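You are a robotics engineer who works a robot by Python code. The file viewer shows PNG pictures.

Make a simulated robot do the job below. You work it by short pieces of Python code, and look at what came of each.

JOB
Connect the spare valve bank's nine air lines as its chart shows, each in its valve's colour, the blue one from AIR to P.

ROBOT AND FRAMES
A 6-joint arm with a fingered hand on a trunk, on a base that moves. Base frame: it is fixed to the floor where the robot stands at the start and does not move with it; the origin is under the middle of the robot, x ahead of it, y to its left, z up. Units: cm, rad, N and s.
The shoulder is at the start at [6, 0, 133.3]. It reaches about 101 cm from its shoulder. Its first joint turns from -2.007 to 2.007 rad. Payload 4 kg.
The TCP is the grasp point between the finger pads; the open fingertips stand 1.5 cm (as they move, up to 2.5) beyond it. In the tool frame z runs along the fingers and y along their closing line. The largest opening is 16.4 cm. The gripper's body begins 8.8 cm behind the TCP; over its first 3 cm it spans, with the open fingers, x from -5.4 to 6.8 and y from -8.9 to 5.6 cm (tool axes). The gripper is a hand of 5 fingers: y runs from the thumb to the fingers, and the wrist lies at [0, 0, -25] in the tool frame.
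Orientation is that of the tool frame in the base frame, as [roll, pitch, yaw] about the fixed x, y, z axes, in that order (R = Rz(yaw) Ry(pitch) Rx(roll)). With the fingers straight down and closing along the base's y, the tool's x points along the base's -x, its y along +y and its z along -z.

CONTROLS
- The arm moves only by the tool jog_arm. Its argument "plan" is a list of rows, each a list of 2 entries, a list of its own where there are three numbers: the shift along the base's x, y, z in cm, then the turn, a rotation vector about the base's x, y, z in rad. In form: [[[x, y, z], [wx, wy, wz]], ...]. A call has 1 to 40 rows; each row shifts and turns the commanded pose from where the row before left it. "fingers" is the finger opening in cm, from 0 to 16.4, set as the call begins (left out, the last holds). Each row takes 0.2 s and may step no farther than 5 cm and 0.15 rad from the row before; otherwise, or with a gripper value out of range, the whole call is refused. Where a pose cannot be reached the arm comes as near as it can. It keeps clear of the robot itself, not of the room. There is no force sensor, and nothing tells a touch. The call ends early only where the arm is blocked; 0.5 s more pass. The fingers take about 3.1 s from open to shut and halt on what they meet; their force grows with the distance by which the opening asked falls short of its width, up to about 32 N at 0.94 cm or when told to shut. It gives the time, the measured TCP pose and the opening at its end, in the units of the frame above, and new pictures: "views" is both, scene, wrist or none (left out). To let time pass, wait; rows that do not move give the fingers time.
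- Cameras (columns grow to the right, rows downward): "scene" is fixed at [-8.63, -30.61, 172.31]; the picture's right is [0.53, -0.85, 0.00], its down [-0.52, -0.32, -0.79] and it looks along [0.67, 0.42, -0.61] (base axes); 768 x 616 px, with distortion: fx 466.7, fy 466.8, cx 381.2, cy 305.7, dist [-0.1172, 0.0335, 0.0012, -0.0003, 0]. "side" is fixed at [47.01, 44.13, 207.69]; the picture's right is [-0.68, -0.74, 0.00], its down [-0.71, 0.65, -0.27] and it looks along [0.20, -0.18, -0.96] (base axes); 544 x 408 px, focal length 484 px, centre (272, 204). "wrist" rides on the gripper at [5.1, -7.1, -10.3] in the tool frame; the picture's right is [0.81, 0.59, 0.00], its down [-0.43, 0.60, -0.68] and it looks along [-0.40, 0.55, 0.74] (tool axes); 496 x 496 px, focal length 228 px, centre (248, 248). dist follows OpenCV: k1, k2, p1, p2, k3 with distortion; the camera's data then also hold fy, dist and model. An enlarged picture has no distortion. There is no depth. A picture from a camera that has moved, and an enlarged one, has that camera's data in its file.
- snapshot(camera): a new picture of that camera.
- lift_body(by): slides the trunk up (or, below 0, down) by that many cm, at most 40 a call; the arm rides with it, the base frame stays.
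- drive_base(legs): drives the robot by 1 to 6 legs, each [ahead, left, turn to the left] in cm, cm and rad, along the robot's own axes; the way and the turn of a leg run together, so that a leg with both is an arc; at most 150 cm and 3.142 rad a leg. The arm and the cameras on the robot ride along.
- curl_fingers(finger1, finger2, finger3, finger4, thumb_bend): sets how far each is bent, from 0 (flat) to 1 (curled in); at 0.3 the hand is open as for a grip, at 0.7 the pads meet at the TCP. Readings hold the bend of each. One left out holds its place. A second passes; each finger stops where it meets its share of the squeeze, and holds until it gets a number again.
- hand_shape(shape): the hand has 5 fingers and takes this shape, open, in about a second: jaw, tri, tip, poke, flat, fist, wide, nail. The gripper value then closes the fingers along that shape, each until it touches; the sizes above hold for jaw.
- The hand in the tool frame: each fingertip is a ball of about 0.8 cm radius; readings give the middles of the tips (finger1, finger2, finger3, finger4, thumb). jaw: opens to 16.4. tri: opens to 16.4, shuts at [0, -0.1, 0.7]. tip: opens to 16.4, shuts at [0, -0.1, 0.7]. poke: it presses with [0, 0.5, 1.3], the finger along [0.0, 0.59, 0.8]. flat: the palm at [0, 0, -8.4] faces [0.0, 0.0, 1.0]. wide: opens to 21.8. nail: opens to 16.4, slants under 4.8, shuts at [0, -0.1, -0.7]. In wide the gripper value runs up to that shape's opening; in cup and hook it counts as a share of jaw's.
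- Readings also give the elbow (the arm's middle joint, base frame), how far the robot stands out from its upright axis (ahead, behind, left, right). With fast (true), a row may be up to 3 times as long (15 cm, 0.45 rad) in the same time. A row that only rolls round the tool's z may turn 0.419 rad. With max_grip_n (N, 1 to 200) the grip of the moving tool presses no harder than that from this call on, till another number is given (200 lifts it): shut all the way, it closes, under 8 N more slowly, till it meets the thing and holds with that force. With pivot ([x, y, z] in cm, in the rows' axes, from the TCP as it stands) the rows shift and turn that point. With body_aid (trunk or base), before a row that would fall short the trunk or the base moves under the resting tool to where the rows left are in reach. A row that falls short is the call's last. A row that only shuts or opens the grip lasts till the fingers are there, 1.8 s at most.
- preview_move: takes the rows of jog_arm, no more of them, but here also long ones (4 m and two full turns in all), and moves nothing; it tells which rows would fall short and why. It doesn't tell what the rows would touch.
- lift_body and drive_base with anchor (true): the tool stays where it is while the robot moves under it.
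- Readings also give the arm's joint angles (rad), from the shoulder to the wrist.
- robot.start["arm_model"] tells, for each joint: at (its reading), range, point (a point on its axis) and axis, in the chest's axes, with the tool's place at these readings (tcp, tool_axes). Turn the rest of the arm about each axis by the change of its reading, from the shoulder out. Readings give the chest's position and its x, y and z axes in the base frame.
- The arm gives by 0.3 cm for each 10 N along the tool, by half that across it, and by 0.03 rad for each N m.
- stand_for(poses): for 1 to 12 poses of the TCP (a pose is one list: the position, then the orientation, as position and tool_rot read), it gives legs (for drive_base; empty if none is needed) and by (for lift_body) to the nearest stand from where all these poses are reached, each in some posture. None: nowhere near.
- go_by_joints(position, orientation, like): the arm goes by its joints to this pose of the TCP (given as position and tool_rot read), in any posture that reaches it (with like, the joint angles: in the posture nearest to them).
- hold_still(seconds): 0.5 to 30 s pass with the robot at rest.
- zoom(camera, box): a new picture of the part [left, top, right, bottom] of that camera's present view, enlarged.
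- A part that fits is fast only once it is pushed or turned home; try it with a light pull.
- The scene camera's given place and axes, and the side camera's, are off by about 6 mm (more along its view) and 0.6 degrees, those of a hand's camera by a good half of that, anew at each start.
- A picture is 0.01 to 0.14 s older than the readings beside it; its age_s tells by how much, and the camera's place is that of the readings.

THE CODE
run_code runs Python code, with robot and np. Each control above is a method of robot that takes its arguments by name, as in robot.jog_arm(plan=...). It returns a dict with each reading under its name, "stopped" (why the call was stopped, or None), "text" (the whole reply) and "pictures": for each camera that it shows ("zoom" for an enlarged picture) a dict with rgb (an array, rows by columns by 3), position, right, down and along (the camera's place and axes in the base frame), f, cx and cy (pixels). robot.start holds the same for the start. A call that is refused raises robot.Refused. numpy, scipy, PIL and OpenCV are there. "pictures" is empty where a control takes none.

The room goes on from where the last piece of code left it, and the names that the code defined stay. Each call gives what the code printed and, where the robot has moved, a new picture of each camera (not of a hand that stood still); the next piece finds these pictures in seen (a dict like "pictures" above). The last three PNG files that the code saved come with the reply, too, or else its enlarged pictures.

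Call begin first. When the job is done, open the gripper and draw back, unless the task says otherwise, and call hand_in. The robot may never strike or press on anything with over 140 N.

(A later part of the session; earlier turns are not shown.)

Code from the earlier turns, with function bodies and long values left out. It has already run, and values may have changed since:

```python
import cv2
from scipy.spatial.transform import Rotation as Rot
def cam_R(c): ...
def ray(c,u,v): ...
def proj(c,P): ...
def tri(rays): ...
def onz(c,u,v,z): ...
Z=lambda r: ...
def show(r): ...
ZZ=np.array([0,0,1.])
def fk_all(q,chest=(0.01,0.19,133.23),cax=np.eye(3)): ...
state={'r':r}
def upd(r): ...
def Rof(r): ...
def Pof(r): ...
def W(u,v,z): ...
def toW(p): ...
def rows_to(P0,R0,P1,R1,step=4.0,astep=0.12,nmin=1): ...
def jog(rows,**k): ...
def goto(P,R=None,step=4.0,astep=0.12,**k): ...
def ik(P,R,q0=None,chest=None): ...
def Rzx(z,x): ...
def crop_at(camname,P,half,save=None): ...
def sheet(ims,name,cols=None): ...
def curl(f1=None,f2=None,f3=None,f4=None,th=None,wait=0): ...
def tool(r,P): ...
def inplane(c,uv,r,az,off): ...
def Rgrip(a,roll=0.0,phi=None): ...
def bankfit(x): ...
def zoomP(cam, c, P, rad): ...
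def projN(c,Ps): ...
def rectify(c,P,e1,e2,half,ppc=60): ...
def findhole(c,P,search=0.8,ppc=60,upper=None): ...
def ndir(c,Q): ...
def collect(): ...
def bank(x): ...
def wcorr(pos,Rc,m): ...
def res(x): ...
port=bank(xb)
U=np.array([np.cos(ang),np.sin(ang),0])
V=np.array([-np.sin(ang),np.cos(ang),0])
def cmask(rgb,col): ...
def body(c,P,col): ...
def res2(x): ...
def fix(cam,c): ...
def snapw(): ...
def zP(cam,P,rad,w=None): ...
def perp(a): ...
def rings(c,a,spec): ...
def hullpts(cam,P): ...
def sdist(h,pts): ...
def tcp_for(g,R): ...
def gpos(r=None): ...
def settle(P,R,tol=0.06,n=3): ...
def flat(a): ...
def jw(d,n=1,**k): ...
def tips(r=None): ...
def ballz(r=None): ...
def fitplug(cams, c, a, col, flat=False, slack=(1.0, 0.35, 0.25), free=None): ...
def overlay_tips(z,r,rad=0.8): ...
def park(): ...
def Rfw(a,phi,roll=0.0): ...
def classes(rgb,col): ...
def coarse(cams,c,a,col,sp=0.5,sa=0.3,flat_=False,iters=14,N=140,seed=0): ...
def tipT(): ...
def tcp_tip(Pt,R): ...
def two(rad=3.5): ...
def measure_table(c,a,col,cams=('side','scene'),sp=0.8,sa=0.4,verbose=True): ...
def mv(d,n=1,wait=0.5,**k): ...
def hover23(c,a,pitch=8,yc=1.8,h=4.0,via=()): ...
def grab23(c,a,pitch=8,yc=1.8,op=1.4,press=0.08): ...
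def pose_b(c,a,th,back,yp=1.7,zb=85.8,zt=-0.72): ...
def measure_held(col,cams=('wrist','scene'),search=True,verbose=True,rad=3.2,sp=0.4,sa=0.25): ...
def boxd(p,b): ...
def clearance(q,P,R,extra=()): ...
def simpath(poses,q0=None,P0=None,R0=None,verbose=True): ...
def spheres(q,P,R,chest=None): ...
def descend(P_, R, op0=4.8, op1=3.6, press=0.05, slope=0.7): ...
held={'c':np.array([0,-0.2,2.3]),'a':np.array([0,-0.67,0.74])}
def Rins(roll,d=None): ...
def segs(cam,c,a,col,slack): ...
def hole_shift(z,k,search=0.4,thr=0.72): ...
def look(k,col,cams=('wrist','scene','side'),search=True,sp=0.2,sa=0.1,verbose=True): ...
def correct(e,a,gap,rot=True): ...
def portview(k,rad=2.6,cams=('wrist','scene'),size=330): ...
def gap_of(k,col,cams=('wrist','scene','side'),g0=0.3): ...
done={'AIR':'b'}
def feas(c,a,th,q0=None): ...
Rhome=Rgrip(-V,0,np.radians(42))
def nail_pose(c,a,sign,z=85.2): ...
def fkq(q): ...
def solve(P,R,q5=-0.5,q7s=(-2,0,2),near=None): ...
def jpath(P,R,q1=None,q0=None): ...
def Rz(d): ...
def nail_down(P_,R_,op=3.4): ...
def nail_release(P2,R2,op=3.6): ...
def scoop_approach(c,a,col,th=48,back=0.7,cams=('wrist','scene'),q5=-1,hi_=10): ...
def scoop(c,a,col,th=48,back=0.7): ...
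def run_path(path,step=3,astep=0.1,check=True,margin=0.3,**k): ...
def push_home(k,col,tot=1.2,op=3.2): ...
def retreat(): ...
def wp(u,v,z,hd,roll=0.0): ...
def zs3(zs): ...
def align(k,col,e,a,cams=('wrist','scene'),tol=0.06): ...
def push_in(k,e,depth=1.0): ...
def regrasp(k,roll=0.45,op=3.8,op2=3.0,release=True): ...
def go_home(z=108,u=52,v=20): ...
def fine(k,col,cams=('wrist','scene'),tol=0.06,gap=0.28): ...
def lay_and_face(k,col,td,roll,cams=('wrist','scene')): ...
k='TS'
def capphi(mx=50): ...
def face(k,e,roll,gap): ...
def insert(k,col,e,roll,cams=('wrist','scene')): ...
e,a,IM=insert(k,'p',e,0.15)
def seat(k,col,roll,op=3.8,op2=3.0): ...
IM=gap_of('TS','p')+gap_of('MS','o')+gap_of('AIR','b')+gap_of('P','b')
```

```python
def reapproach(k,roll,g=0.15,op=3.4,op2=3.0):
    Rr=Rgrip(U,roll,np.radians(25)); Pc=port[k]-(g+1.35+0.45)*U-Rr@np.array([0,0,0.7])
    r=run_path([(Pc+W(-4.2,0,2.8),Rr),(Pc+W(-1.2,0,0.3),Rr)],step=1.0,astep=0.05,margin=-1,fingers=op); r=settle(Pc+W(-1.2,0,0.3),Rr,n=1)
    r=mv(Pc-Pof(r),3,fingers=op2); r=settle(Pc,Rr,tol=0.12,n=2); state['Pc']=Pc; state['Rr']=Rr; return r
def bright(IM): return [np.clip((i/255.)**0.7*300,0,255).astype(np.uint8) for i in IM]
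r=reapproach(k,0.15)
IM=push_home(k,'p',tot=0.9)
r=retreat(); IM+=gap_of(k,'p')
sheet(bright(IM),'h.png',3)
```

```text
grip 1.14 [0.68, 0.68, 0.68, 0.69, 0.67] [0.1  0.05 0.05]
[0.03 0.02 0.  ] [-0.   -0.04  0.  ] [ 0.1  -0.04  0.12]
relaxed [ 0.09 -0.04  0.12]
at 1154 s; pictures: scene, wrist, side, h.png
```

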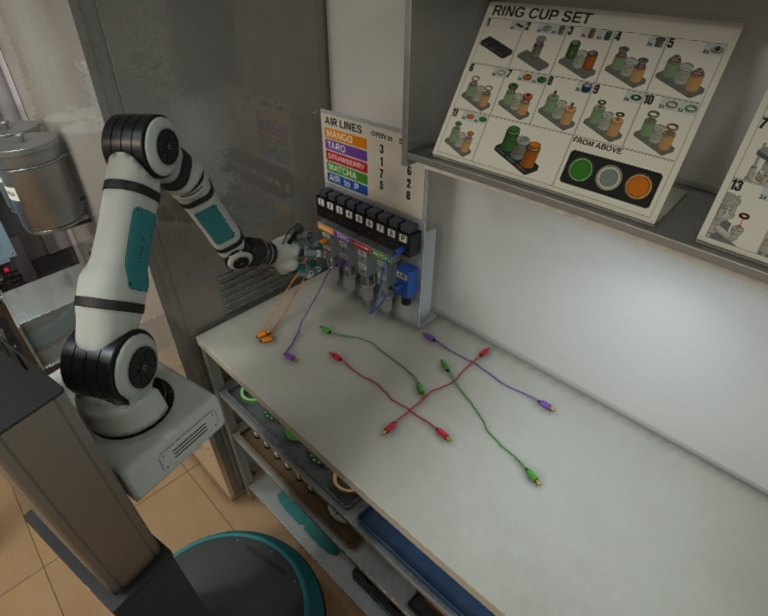

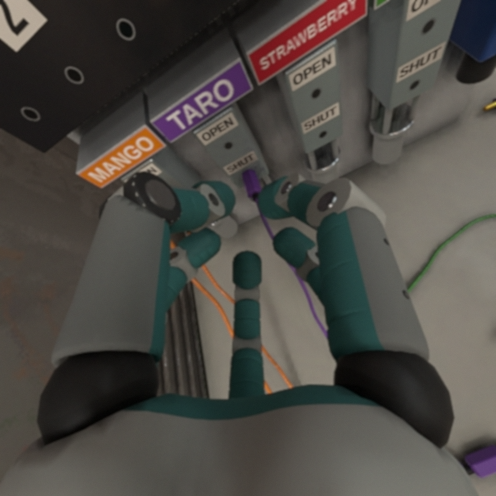

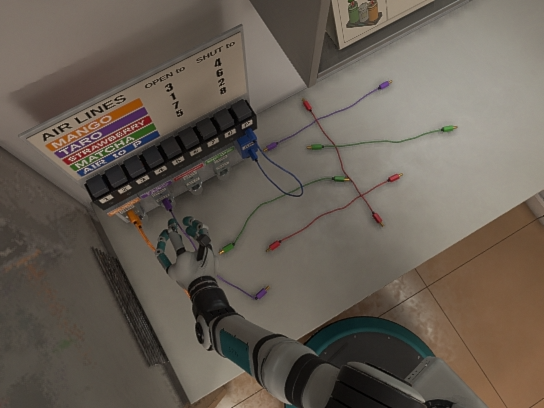

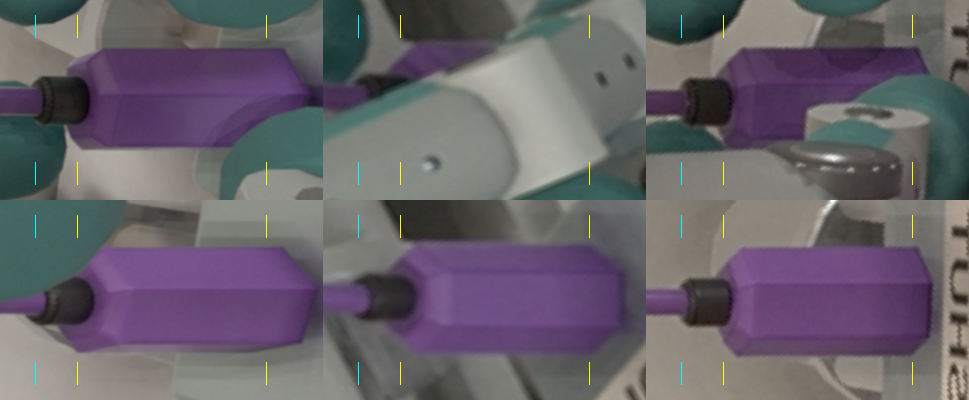

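```python
done['TS']='p'
r=go_home(u=48,v=20,z=112)
state['pinh']=36; state['pins']=0.45
loose={}
IM=[]
for n,(u,v),d,col in [('g2r',(60.2,-16.2),-0.4*U-V,'g'),('g1r',(63.2,17.5),-0.53*U-0.84*V,'g'),('r2f',(49,14),-U,'r'),('r1r',(56.2,3.9),-V,'r'),('p2r',(80,-8.6),-V,'p')]:
    c,a,ims=measure_table(W(u,v,0),d,col,cams=('scene',),sp=0.8,sa=0.3); loose[n]=(c,a); IM+=ims
    P_,Rb=pose_b(c,a,48,0.7,zb=85.9,zt=0.7); print(n,feas(c,a,48)); print('   now',solve(P_,Rb,q5=-1),solve(P_+6*ZZ,Rb,q5=-1))
sheet(IM,'h.png',5)
```

```text
plug [ 60.26 -16.27  85.72] [-0.32 -0.95 -0.01] [(171, 59)] score 6.3
g2r ((np.float64(0.3937553250486858), 127, array([ 0.72,  1.47,  0.  ,  0.78, -1.03,  1.02, -1.12])), array([ 66.2 ,   1.42, 104.36]))
   now [ 0.72  1.33  0.    0.9  -1.02  1.03 -1.13] [ 0.72  1.2   0.    0.99 -1.    1.05 -1.18]
plug [63.01 17.18 85.72] [-0.57 -0.82  0.05] [(170, 45)] score 4.8
g1r (None, array([ 73.6 ,  32.55, 104.36]))
   now None None
plug [48.99 14.23 85.72] [-1.   -0.05 -0.01] [(161, 51)] score 5.6
r2f (None, array([ 67.62,  15.17, 104.36]))
   now None None
plug [55.87  4.46 85.72] [-0.07 -1.   -0.01] [(164, 53)] score 5.8
r1r ((np.float64(0.5728587089863718), 139, array([ 0.44,  1.41,  0.  ,  1.38, -1.4 ,  0.84, -0.48])), array([ 57.24,  23.07, 104.36]))
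   now [ 0.44  0.96  0.    1.7  -1.3   0.87 -0.64] [ 0.44  0.82  0.    1.76 -1.24  0.89 -0.73]
plug [80.1  -8.49 85.72] [ 0.   -1.   -0.02] [(159, 59)] score 6.1
p2r (None, array([ 80.08,  10.17, 104.36]))
   now None None
at 1161 s; pictures: scene, wrist, side, h.png
```

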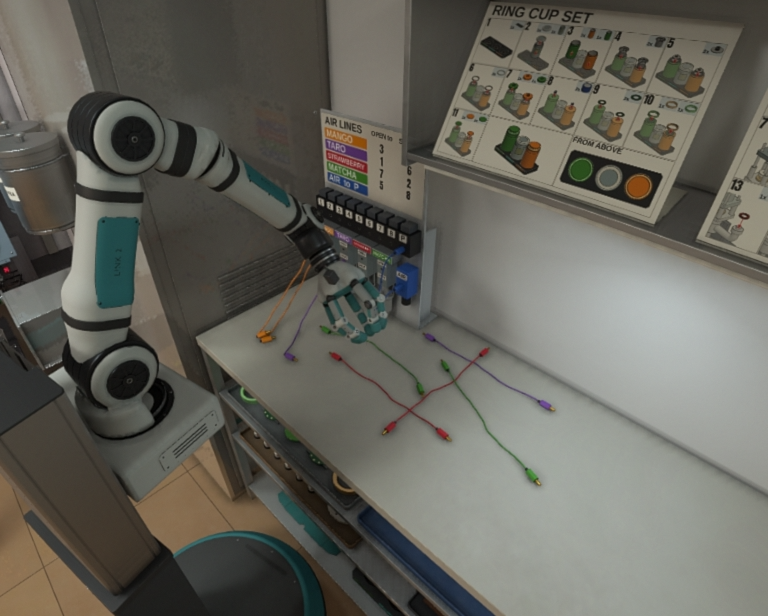

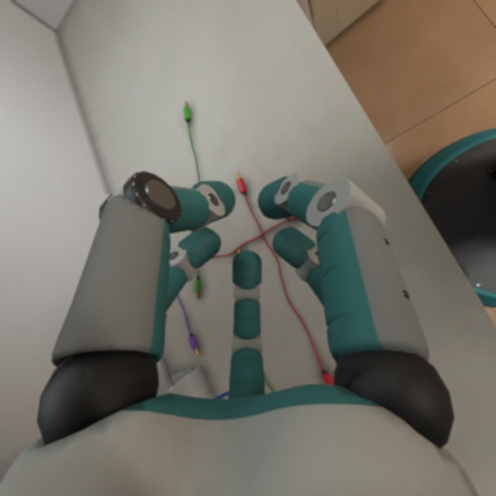

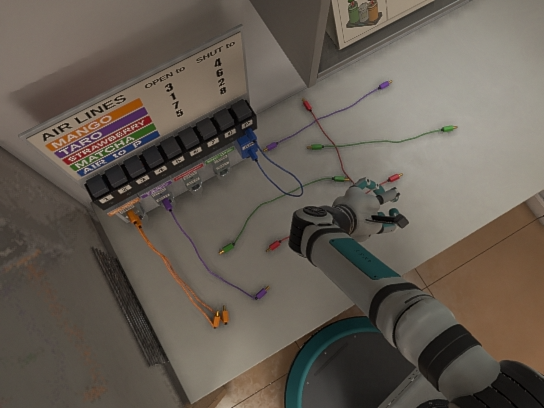

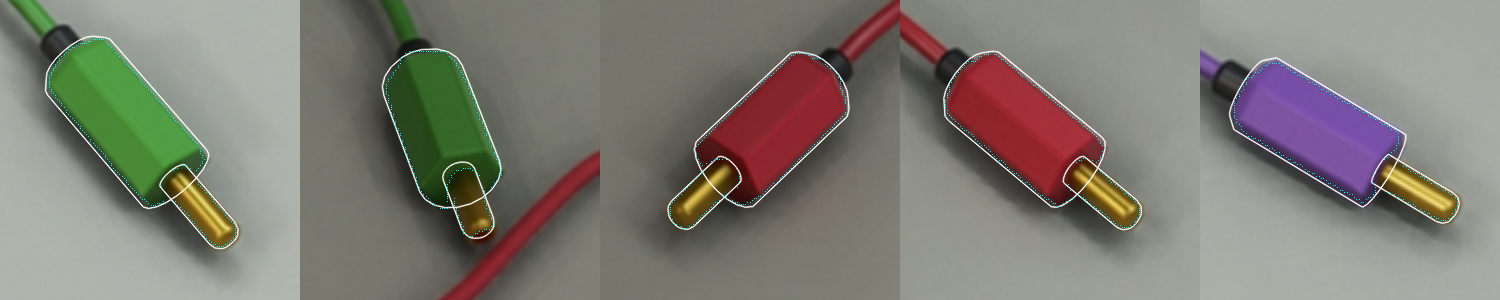

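```python
r=run_path([(W(54,0,104),Rhome)])
c,a,ims=scoop_approach(*loose['g2r'],'g')
c2,a2,ims2,zs=scoop(c,a,'g')
sheet(ims+ims2+two(),'h.png',4)
```

```text
plug [ 60.31 -16.25  85.7 ] [-0.32 -0.95 -0.  ] [(226, 111), (119, 58)] score 9.6
down [ 0.07 -0.03  0.32] [3.07 0.92 0.89 3.04 4.44]
w 0.0 [0.65, 0.65, 0.64, 0.65, 0.7]
w 0.0 [0.67, 0.65, 0.64, 0.66, 0.7]
held c [0.22 0.63 2.26] phi 40.4 yaw 1.8 [(0, 73), (91, 58)] score 4.6 | tip W [ 59.01 -19.74  88.4 ] [-0.35 -0.94 -0.02]
at 1181 s; pictures: scene, wrist, side, h.png
```

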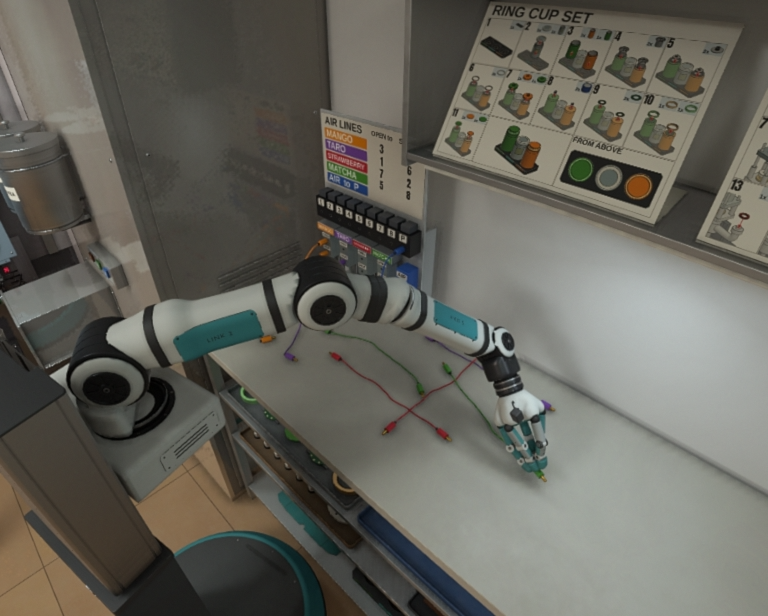

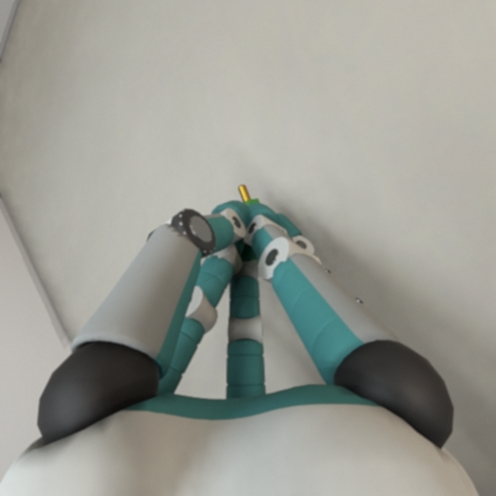

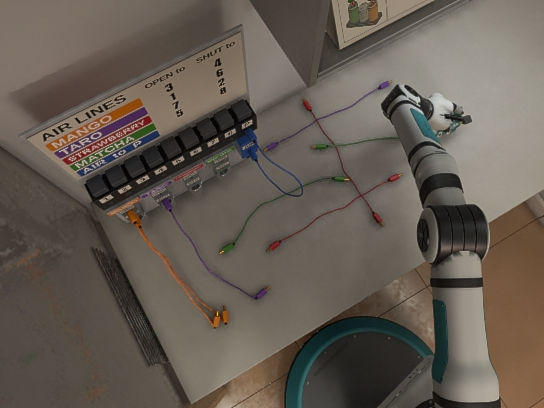

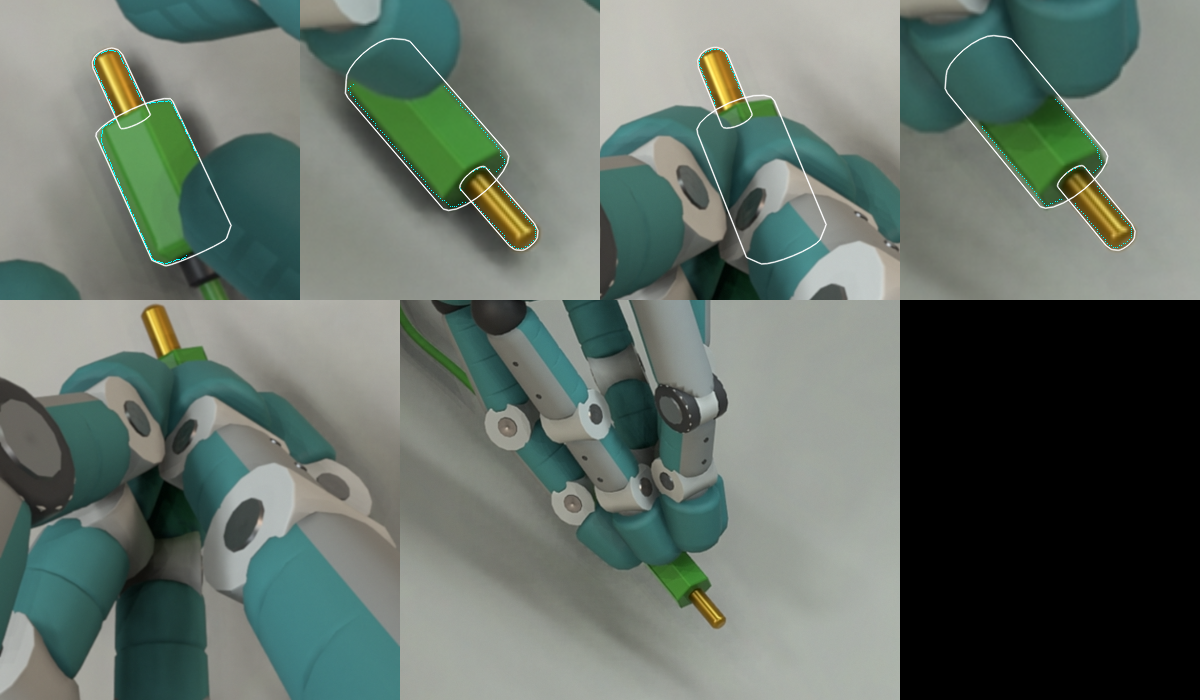

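```python
path=[wp(62,-10,98,-90),wp(63,4,112,-60),wp(60,16,126,-40)]
r=run_path(path,step=1.5,astep=0.06); r=upd(robot.hold_still(seconds=1.0)); print(r['bend'])
c2,a2,ims2,zs=measure_held('g')
k='GS'
e,a,ims,zs=lay_and_face(k,'g',(58,30),0.35,cams=('wrist','scene','side'))
sheet(ims2+ims+zs3(zs),'h.png',5)
```

```text
[0.67, 0.65, 0.64, 0.66, 0.7]
held c [0.15 0.64 2.44] phi 52.9 yaw 1.4 [(0, 77), (81, 81)] score 4.5 | tip W [ 59.96  15.85 126.52] [ 0.75 -0.62  0.22]
  q [ 0.23 -0.25  0.    2.13 -0.21  0.64 -2.79] worst 0.00 maxstep 0.13 min|q6| 0.52 clear 11.2 palm-shelf
  q [-0.09 -0.08  0.    2.16 -0.65  0.59 -2.37] worst 0.00 maxstep 0.13 min|q6| 0.52 clear 10.3 camera-shelf
  q [-0.17  0.22  0.    2.08 -1.07  0.55 -2.04] worst 0.00 maxstep 0.13 min|q6| 0.52 clear 10.3 camera-shelf
  q [-0.11  0.51  0.    1.96 -1.37  0.46 -1.75] worst 0.00 maxstep 0.13 min|q6| 0.46 clear 8.1 tip4-bank
  q [-0.09  0.59  0.    1.86 -1.33  0.45 -1.81] worst 0.00 maxstep 0.13 min|q6| 0.45 clear 5.1 tip4-bank
tip-hole [-3.03  0.32  0.63] dir deg v 2.7 z 9.3 [(24, 78), (23, 36), (0, 35)] sc 0.0 wr0.05 si0.01  offs 0.04 | c_t [0.08 0.48 2.4 ]
tip-hole [-3.04  0.31  0.63] dir deg v 2.8 z 8.9 [(24, 78), (23, 32), (0, 36)] sc 0.0 wr0.05 si0.01  offs 0.03 | c_t [0.1  0.48 2.38]
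at 1205 s; pictures: scene, wrist, side, h.png
```

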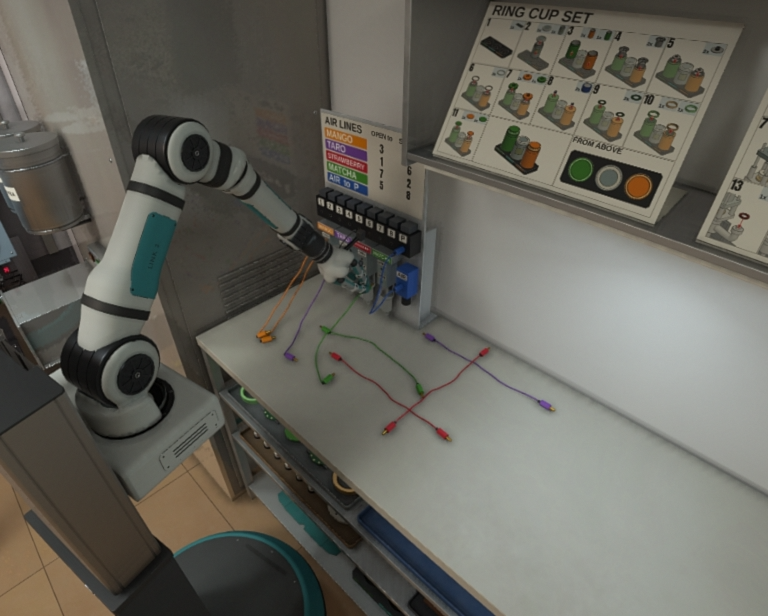

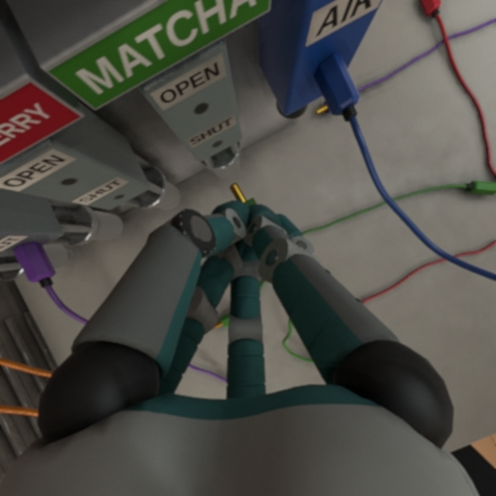

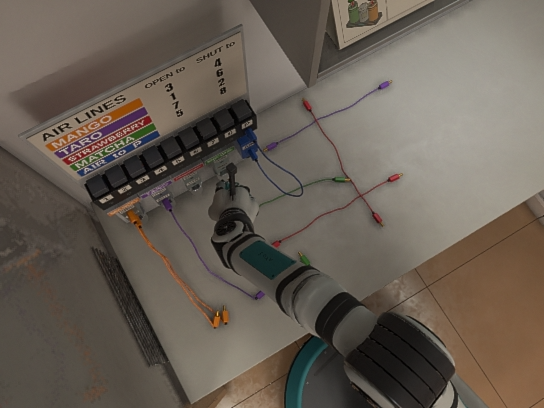

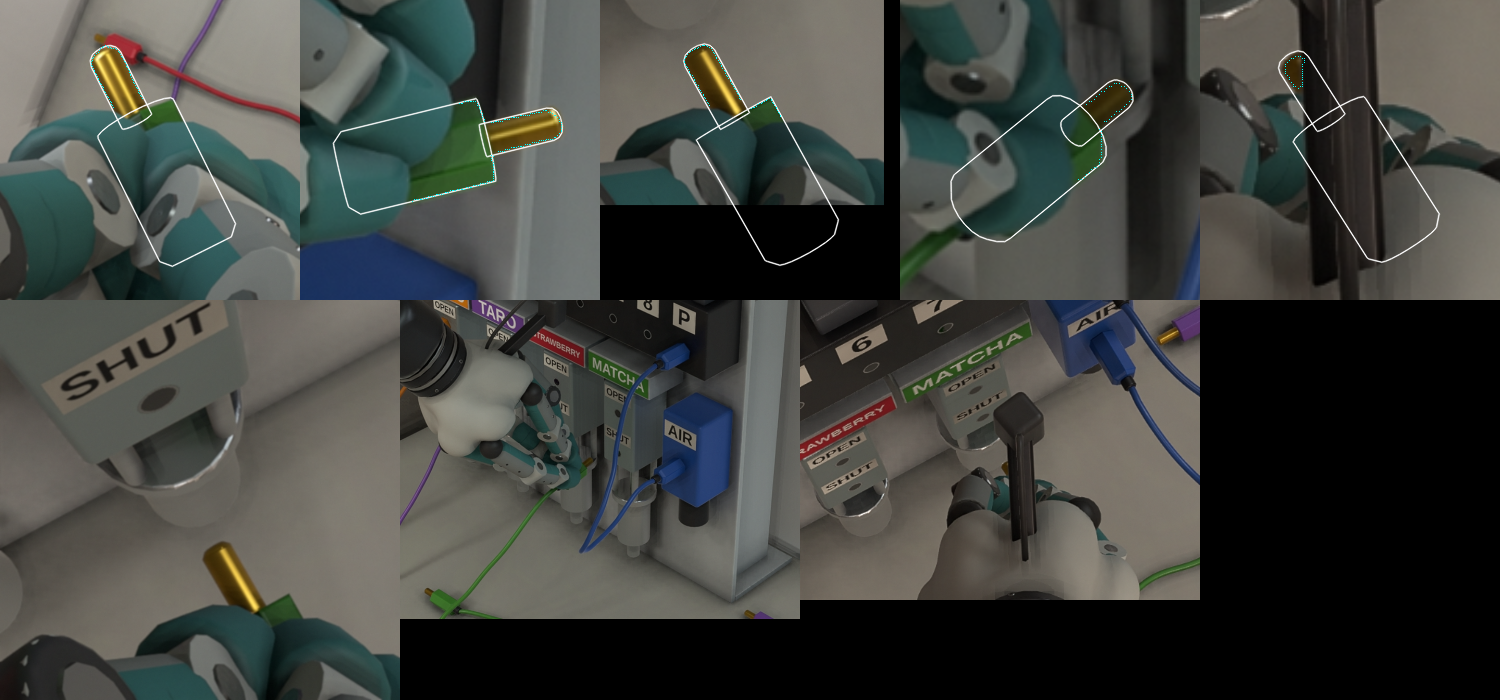

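```python
def face(k,e,roll,gap,mx=50):
    r=state['r']; tip=Pof(r)+Rof(r)@tipT(); keep=held['a'].copy(); held['a']=capphi(mx); R1=Rins(roll); held['a']=keep
    run_path([(tip+W(-gap-e[0],-e[1],-e[2])-R1@tipT(),R1)],step=0.6,astep=0.03,margin=-1); upd(robot.hold_still(seconds=0.5))
face(k,e,0.3,1.1,55); e,a,ims,zs=look(k,'g',cams=('wrist','scene'),search=False); IM=ims
mv(W(-0.6-e[0],-e[1],-e[2]),2); e,a,ims,zs=look(k,'g',cams=('wrist','scene'),search=False); IM+=ims
r=state['r']; print('pitch',np.degrees(np.arccos(Rof(r)[:,2]@U)), 'cam',toW(Pof(r)+Rof(r)@np.array([5.6,-7.8,-11.3])), 'tcp',toW(Pof(r)),r['joint angles'])
sheet(IM+[zP('scene',port[k]-3*U+7*ZZ,10)['rgb'],zP('side',port[k]-3*U+7*ZZ,8)['rgb']],'h.png',4)
```

```text
tip-hole [-1.05 -0.02 -0.04] dir deg v 2.6 z 7.5 [(23, 76), (21, 33)] sc 0.0 wr0.03  offs 0.01 | c_t [0.03 0.46 2.54]
tip-hole [-0.6   0.03 -0.1 ] dir deg v 3.1 z 7.4 [(23, 77), (22, 28)] sc 0.0 wr0.02  offs 0.04 | c_t [0.06 0.56 2.48]
pitch 54.806747002290905 cam [ 72.    42.58 115.78] tcp [ 71.95  44.09 101.03] [-0.049, 0.623, 0.0, 1.777, -1.143, 0.398, -2.002]
at 1208 s; pictures: scene, wrist, side, h.png
```

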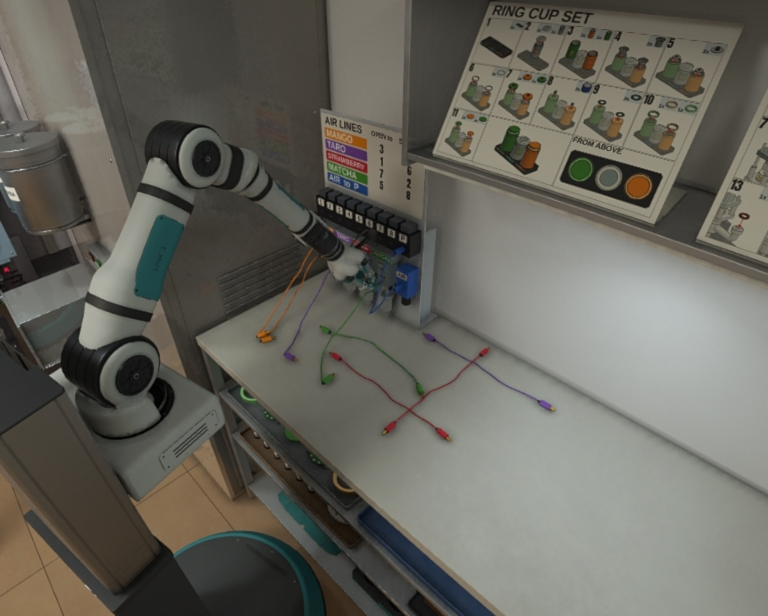

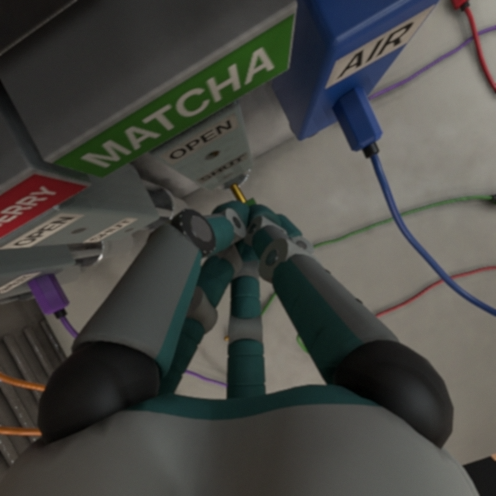

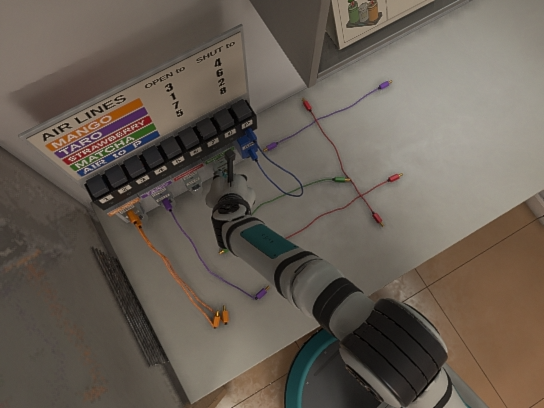

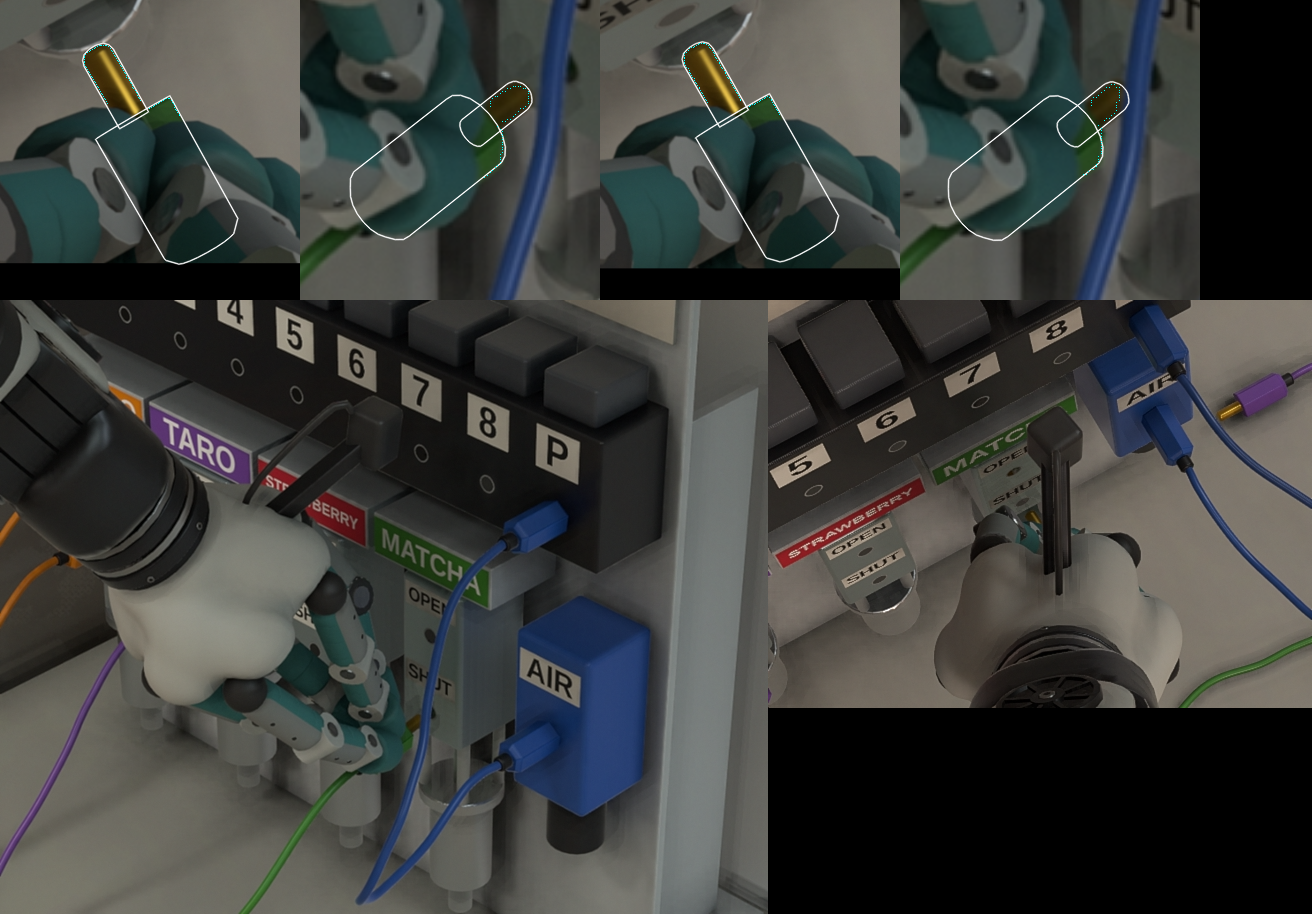

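```python
def push_in(k,e,a=None,depth=1.0):
    aw=toW(a) if a is not None else np.array([1,0,0.]); lat=2.4*aw[1:]
    P0=Pof(state['r']); r=mv(W(0.35-e[0],0,0),3); d1=toW(Pof(r)-P0); IM=portview(k)
    r=mv(W(0.15,*(lat*0.7)),2,wait=0); r=mv(W(depth-0.5,*(lat*0.3)),3); print('pushed',d1,toW(Pof(r)-P0),'want %.2f'%(depth-e[0]),lat,r['bend']); return IM+portview(k)
mv(W(-0.5-e[0],-e[1],-e[2]),1); e,a,ims,zs=look(k,'g',cams=('wrist','scene'),search=False)
if np.linalg.norm(e[1:])>0.05:
    mv(W(0,-e[1],-e[2]),1); e,a,ims,zs=look(k,'g',cams=('wrist','scene'),search=False)
IM=push_in(k,e,a) if np.linalg.norm(e[1:])<0.08 else []
sheet(ims+IM,'h.png',6)
```

```text
tip-hole [-0.55 -0.01  0.17] dir deg v 3.2 z 7.5 [(25, 79), (20, 25)] sc 0.0 wr0.05  offs 0.06 | c_t [-0.06  0.44  2.4 ]
tip-hole [-0.5  -0.07  0.01] dir deg v 2.9 z 7.3 [(23, 77), (20, 20)] sc 0.0 wr0.13  offs 0.04 | c_t [-0.01  0.59  2.49]
pushed [ 0.77  0.29 -0.23] [1.36 0.21 0.11] want 1.50 [0.12 0.3 ] [0.67, 0.65, 0.64, 0.66, 0.7]
at 1215 s; pictures: scene, wrist, side, h.png
```

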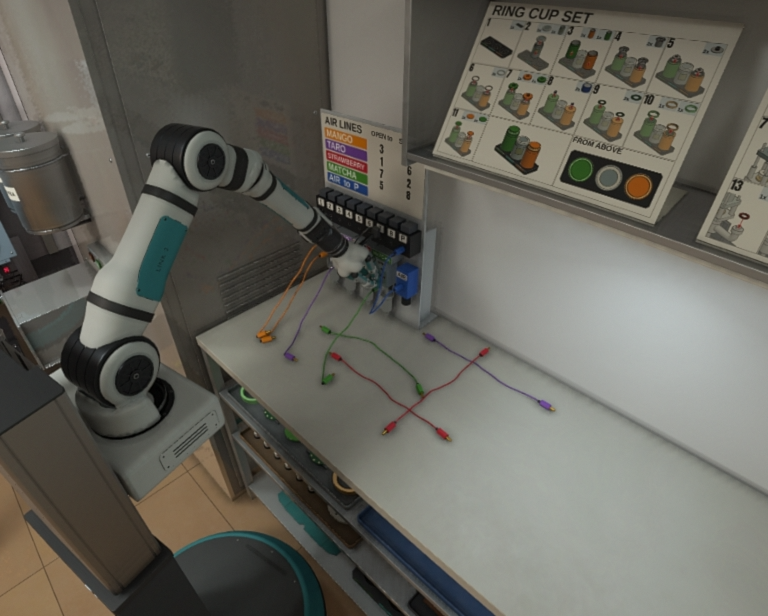

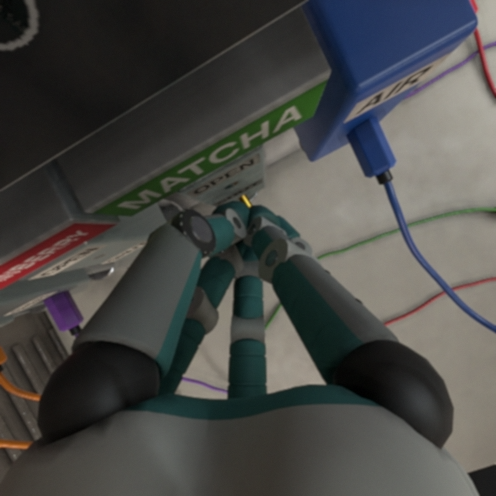

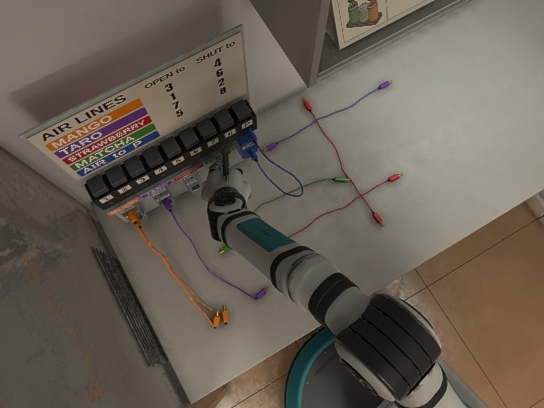

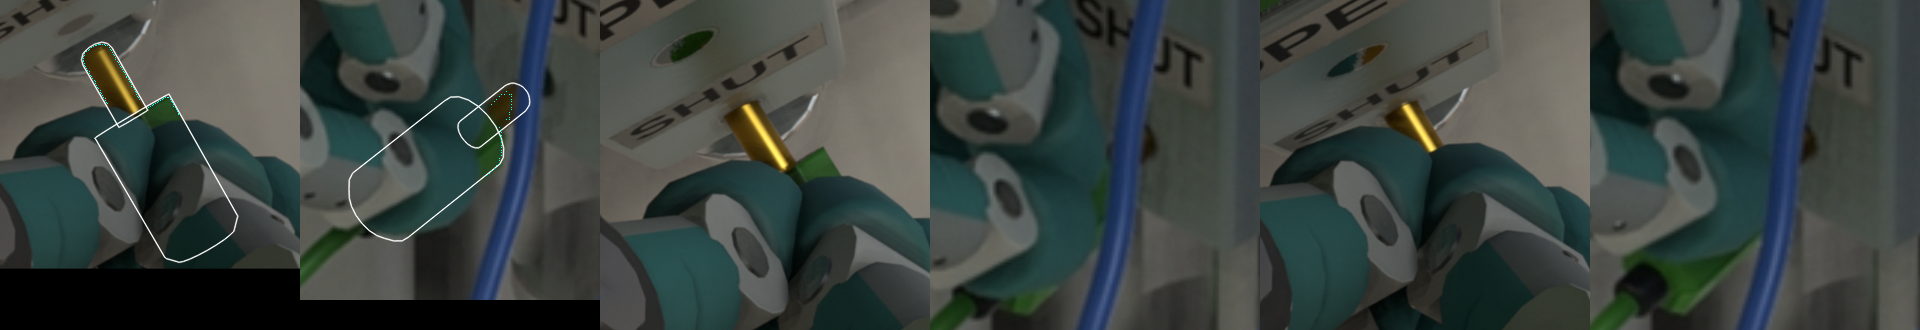

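```python
w=snapw()
IM=bright(gap_of(k,'g'))
z1=zP('scene',port[k]-2*U,4); z2=zP('wrist',port[k]-2*U,4,w)
show(state['r'])
sheet(IM+bright([z1['rgb'],z2['rgb']]),'h.png',3)
```

```text
t 1214.4 pos [81.16, 27.48, 101.29] rot [-2.536, -0.288, -1.749] w 0.0 stop None
  bend [0.67, 0.65, 0.64, 0.66, 0.7] tips [[0.61, -0.1, 0.98], [1.18, 0.9, 1.03], [-0.69, 0.88, 1.21], [-0.71, -0.18, 0.97], [-0.05, -0.95, 0.79]]
  q [-0.045, 0.651, 0.0, 1.716, -1.077, 0.41, -2.077]
at 1215 s; pictures: h.png
```

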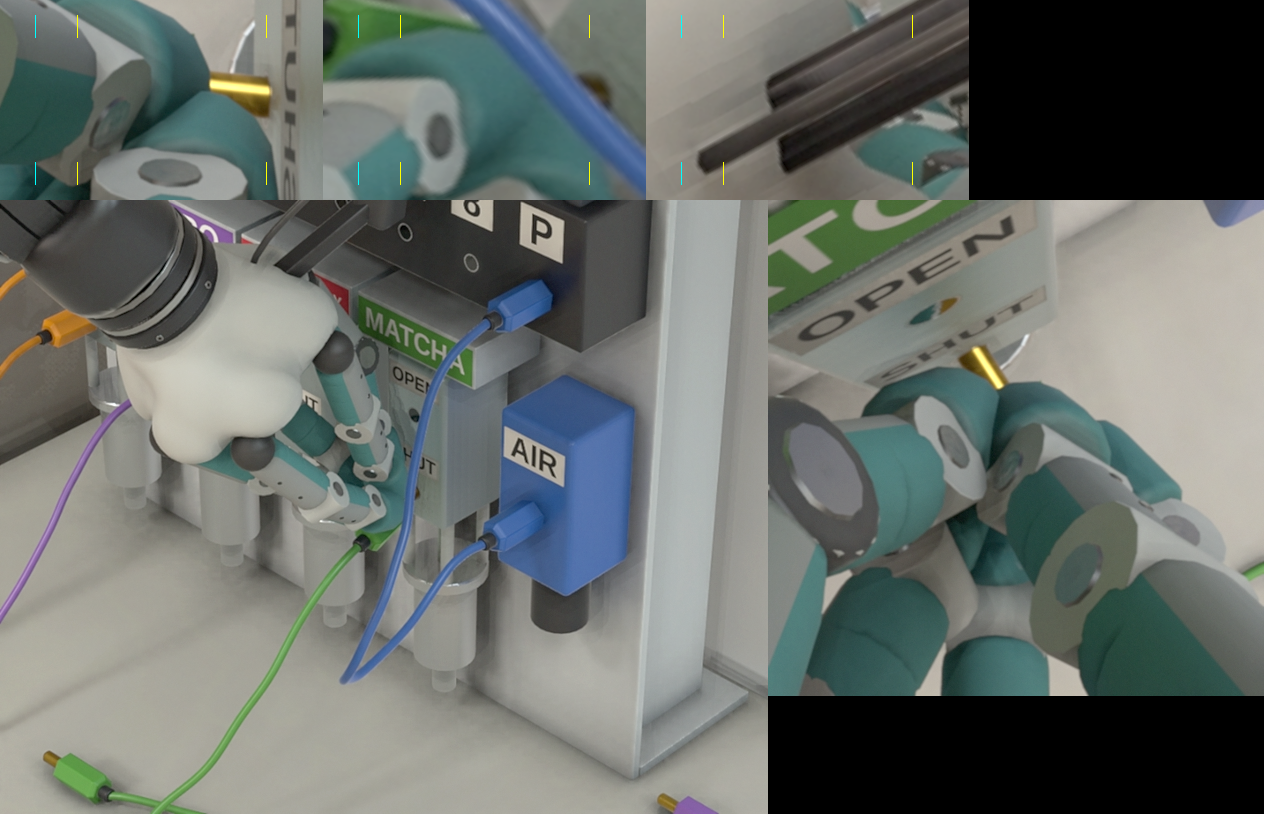

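```python
o,d=ray(z1,361,343); d=d/np.linalg.norm(d)
for L in (4.3,4.1,3.9):
    b=(o-port[k])@d; cc=(o-port[k])@(o-port[k])-L*L
    for s in (1,-1):
        t=-b+s*np.sqrt(b*b-cc); B_=o+t*d; print(L,toW(B_-port[k]),np.degrees(np.arcsin(toW((port[k]-B_)/L)[1:])))
r=state['r']
print([toW(Pof(r)+Rof(r)@np.array(t)-port[k]) for t in r['fingertips']])
p=projN(z1,port[k]-2*U-0.8*ZZ); im=cv2.resize(z1['rgb'][int(p[1])-50:int(p[1])+50,int(p[0])-60:int(p[0])+60],None,fx=6,fy=6,interpolation=cv2.INTER_CUBIC)
sheet(bright([im]),'h.png')
```

```text
4.3 [-1.28  2.27 -3.42] [-31.87  52.73]
4.3 [-4.21 -0.69 -0.54] [9.28 7.18]
4.1 [-1.48  2.06 -3.22] [-30.2   51.73]
4.1 [-4.   -0.48 -0.74] [ 6.79 10.4 ]
3.9 [-1.72  1.83 -2.99] [-27.91  50.03]
3.9 [-3.77 -0.25 -0.97] [ 3.65 14.41]
[array([-2.15, -0.14,  1.51]), array([-2.92, -0.89,  1.09]), array([-2.87,  0.87,  0.43]), array([-2.14,  1.14,  1.19]), array([-1.59,  0.7 ,  1.94])]
at 1215 s; pictures: h.png
```

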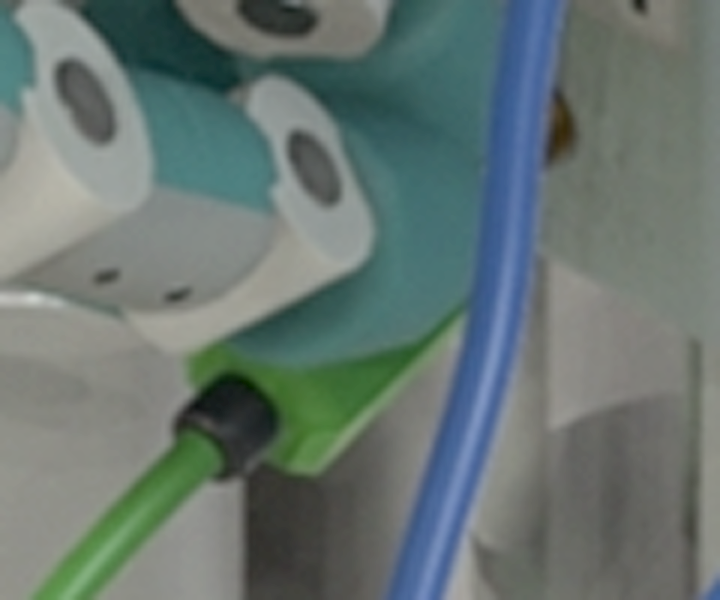

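```python
r=mv(W(-0.3,0,0.3),1,wait=0); r=mv(W(-0.4,0,0.3),2,fingers=2.0); r=mv(W(-0.6,0,0),2,fingers=4.4)
w=snapw(); a0=W(0.97,0.1,0.21); c0=port[k]-2.35*a0
zs=[zP(cam,c0,3.5,w) for cam in ('wrist','scene')]
c,a,ims,n=fitplug(zs,c0,a0,'g',slack=(0.4,0.25,0.15)); print(toW(c-port[k]),toW(c+2.75*a-port[k]),np.degrees(np.arcsin(toW(a)[1:])),n)
sheet(bright(ims+zs3(zs)),'h.png',4)
```

```text
[-2.47 -0.29 -0.64] [ 0.22  0.07 -0.16] [ 7.49 10.03] [(194, 66), (60, 0)]
at 1219 s; pictures: scene, wrist, side, h.png
```

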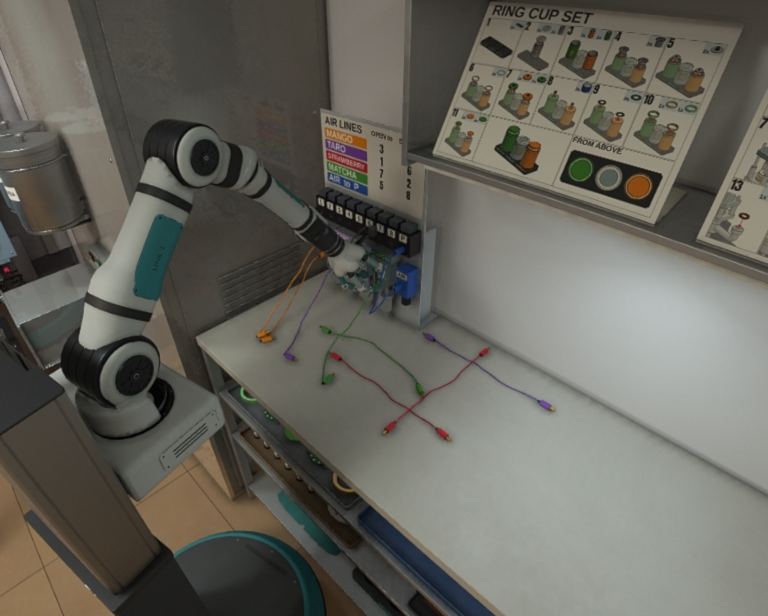

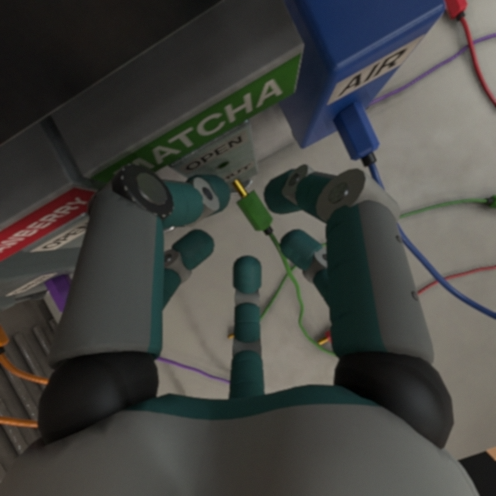

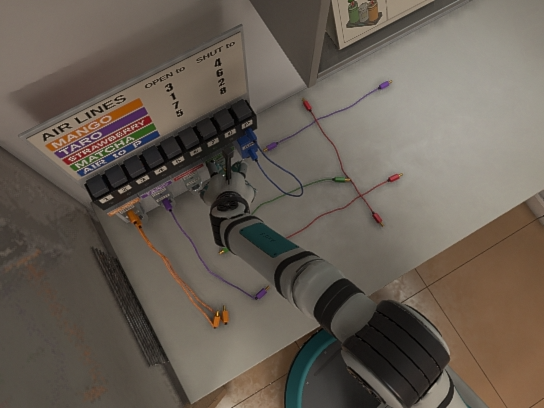

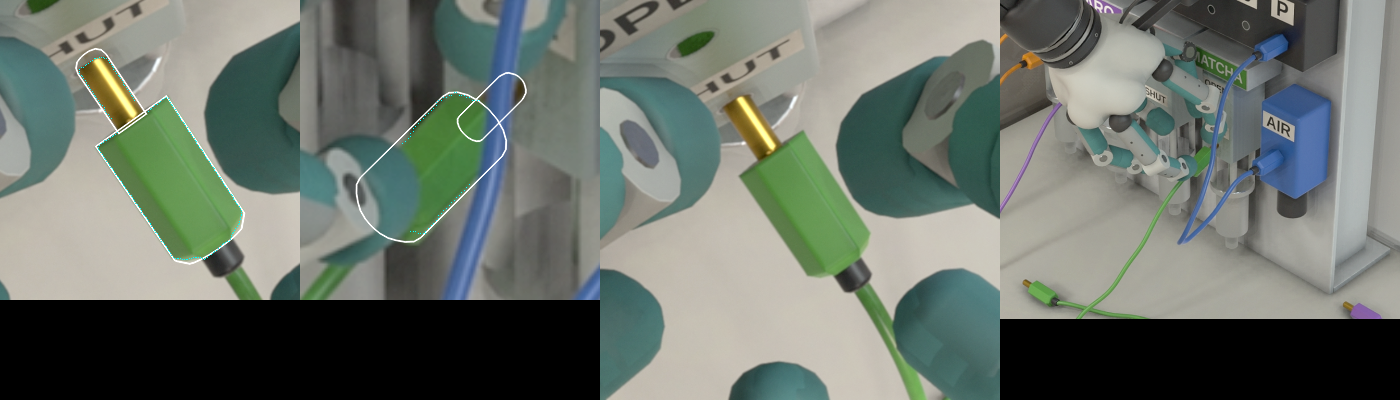

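```python
cg=c+W(0,0,0.08); ag=a.copy()
Rr=Rgrip(ag,0.35,np.radians(28)); Pc=cg-0.25*ag-Rr@np.array([0,0,0.7])
simpath([(Pc-0.9*ag,Rr),(Pc,Rr)])
r=run_path([(Pc-0.9*ag,Rr)],step=0.4,astep=0.03,margin=-1); r=settle(Pc-0.9*ag,Rr,n=1)
r=mv(Pc-Pof(r),3,fingers=3.4); r=settle(Pc,Rr,tol=0.12,n=2)
w=snapw(); zs=[zP(cam,cg,3.5,w) for cam in ('wrist','scene','side')]
c,a,ims,n=fitplug(zs,cg,ag,'g',slack=(0.4,0.25,0.15)); print(toW(c-port[k]),toW(c+2.75*a-port[k]),np.degrees(np.arcsin(toW(a)[1:])),n, 'in tool',Rof(r).T@(c-Pof(r)))
sheet(bright(ims+zs3(zs)),'h.png',3)
```

```text
q [ 0.01  0.8   0.    2.04 -2.86  1.   -0.44] worst 0.07 maxstep 0.35 min|q6| 0.37 clear 1.0 tip4-bank
  q [ 0.01  0.81  0.    2.02 -2.86  0.98 -0.45] worst 0.07 maxstep 0.35 min|q6| 0.37 clear 1.0 tip4-bank
  q [ 0.01  0.8   0.    2.04 -2.86  1.   -0.44] worst 0.07 maxstep 0.35 min|q6| 0.37 clear 1.0 tip4-bank
Traceback (most recent call last):
  File "code120", line 5, in <module>
    r=run_path([(Pc-0.9*ag,Rr)],step=0.4,astep=0.03,margin=-1); r=settle(Pc-0.9*ag,Rr,n=1)
  File "code85", line 6, in run_path
    simpath(path); raise RuntimeError('path not ok')
                   ^^^^^^^^^^^^^^^^^^^^^^^^^^^^^^^^^
RuntimeError: path not ok
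at 1219 s; pictures: none, as the robot has not moved
```

```python
Rr=Rgrip(ag,0.55,np.radians(32)); Pc=cg-0.25*ag-Rr@np.array([0,0,0.7])
simpath([(Pc-0.9*ag,Rr),(Pc,Rr)])
r=run_path([(Pc-0.9*ag,Rr)],step=0.4,astep=0.03,margin=-1); r=settle(Pc-0.9*ag,Rr,n=1)
r=mv(Pc-Pof(r),3,fingers=3.4); r=settle(Pc,Rr,tol=0.12,n=2)
w=snapw(); zs=[zP(cam,cg,3.5,w) for cam in ('wrist','scene','side')]
c,a,ims,n=fitplug(zs,cg,ag,'g',slack=(0.4,0.25,0.15)); print(toW(c-port[k]),toW(c+2.75*a-port[k]),np.degrees(np.arcsin(toW(a)[1:])),n, 'in tool',Rof(r).T@(c-Pof(r)))
sheet(bright(ims+zs3(zs)),'h.png',3)
```

```text
q [-0.06  0.81  0.    2.01 -2.64  0.98 -0.73] worst 0.00 maxstep 0.29 min|q6| 0.40 clear 1.0 tip4-bank
  q [-0.05  0.81  0.    1.98 -2.64  0.96 -0.74] worst 0.00 maxstep 0.29 min|q6| 0.40 clear 1.0 tip4-bank
[-2.47 -0.29 -0.56] [ 0.22  0.07 -0.08] [ 7.49 10.03] [(0, 0), (0, 0), (0, 0)] in tool [-0.01 -0.15  0.96]
at 1227 s; pictures: scene, wrist, side, h.png
```

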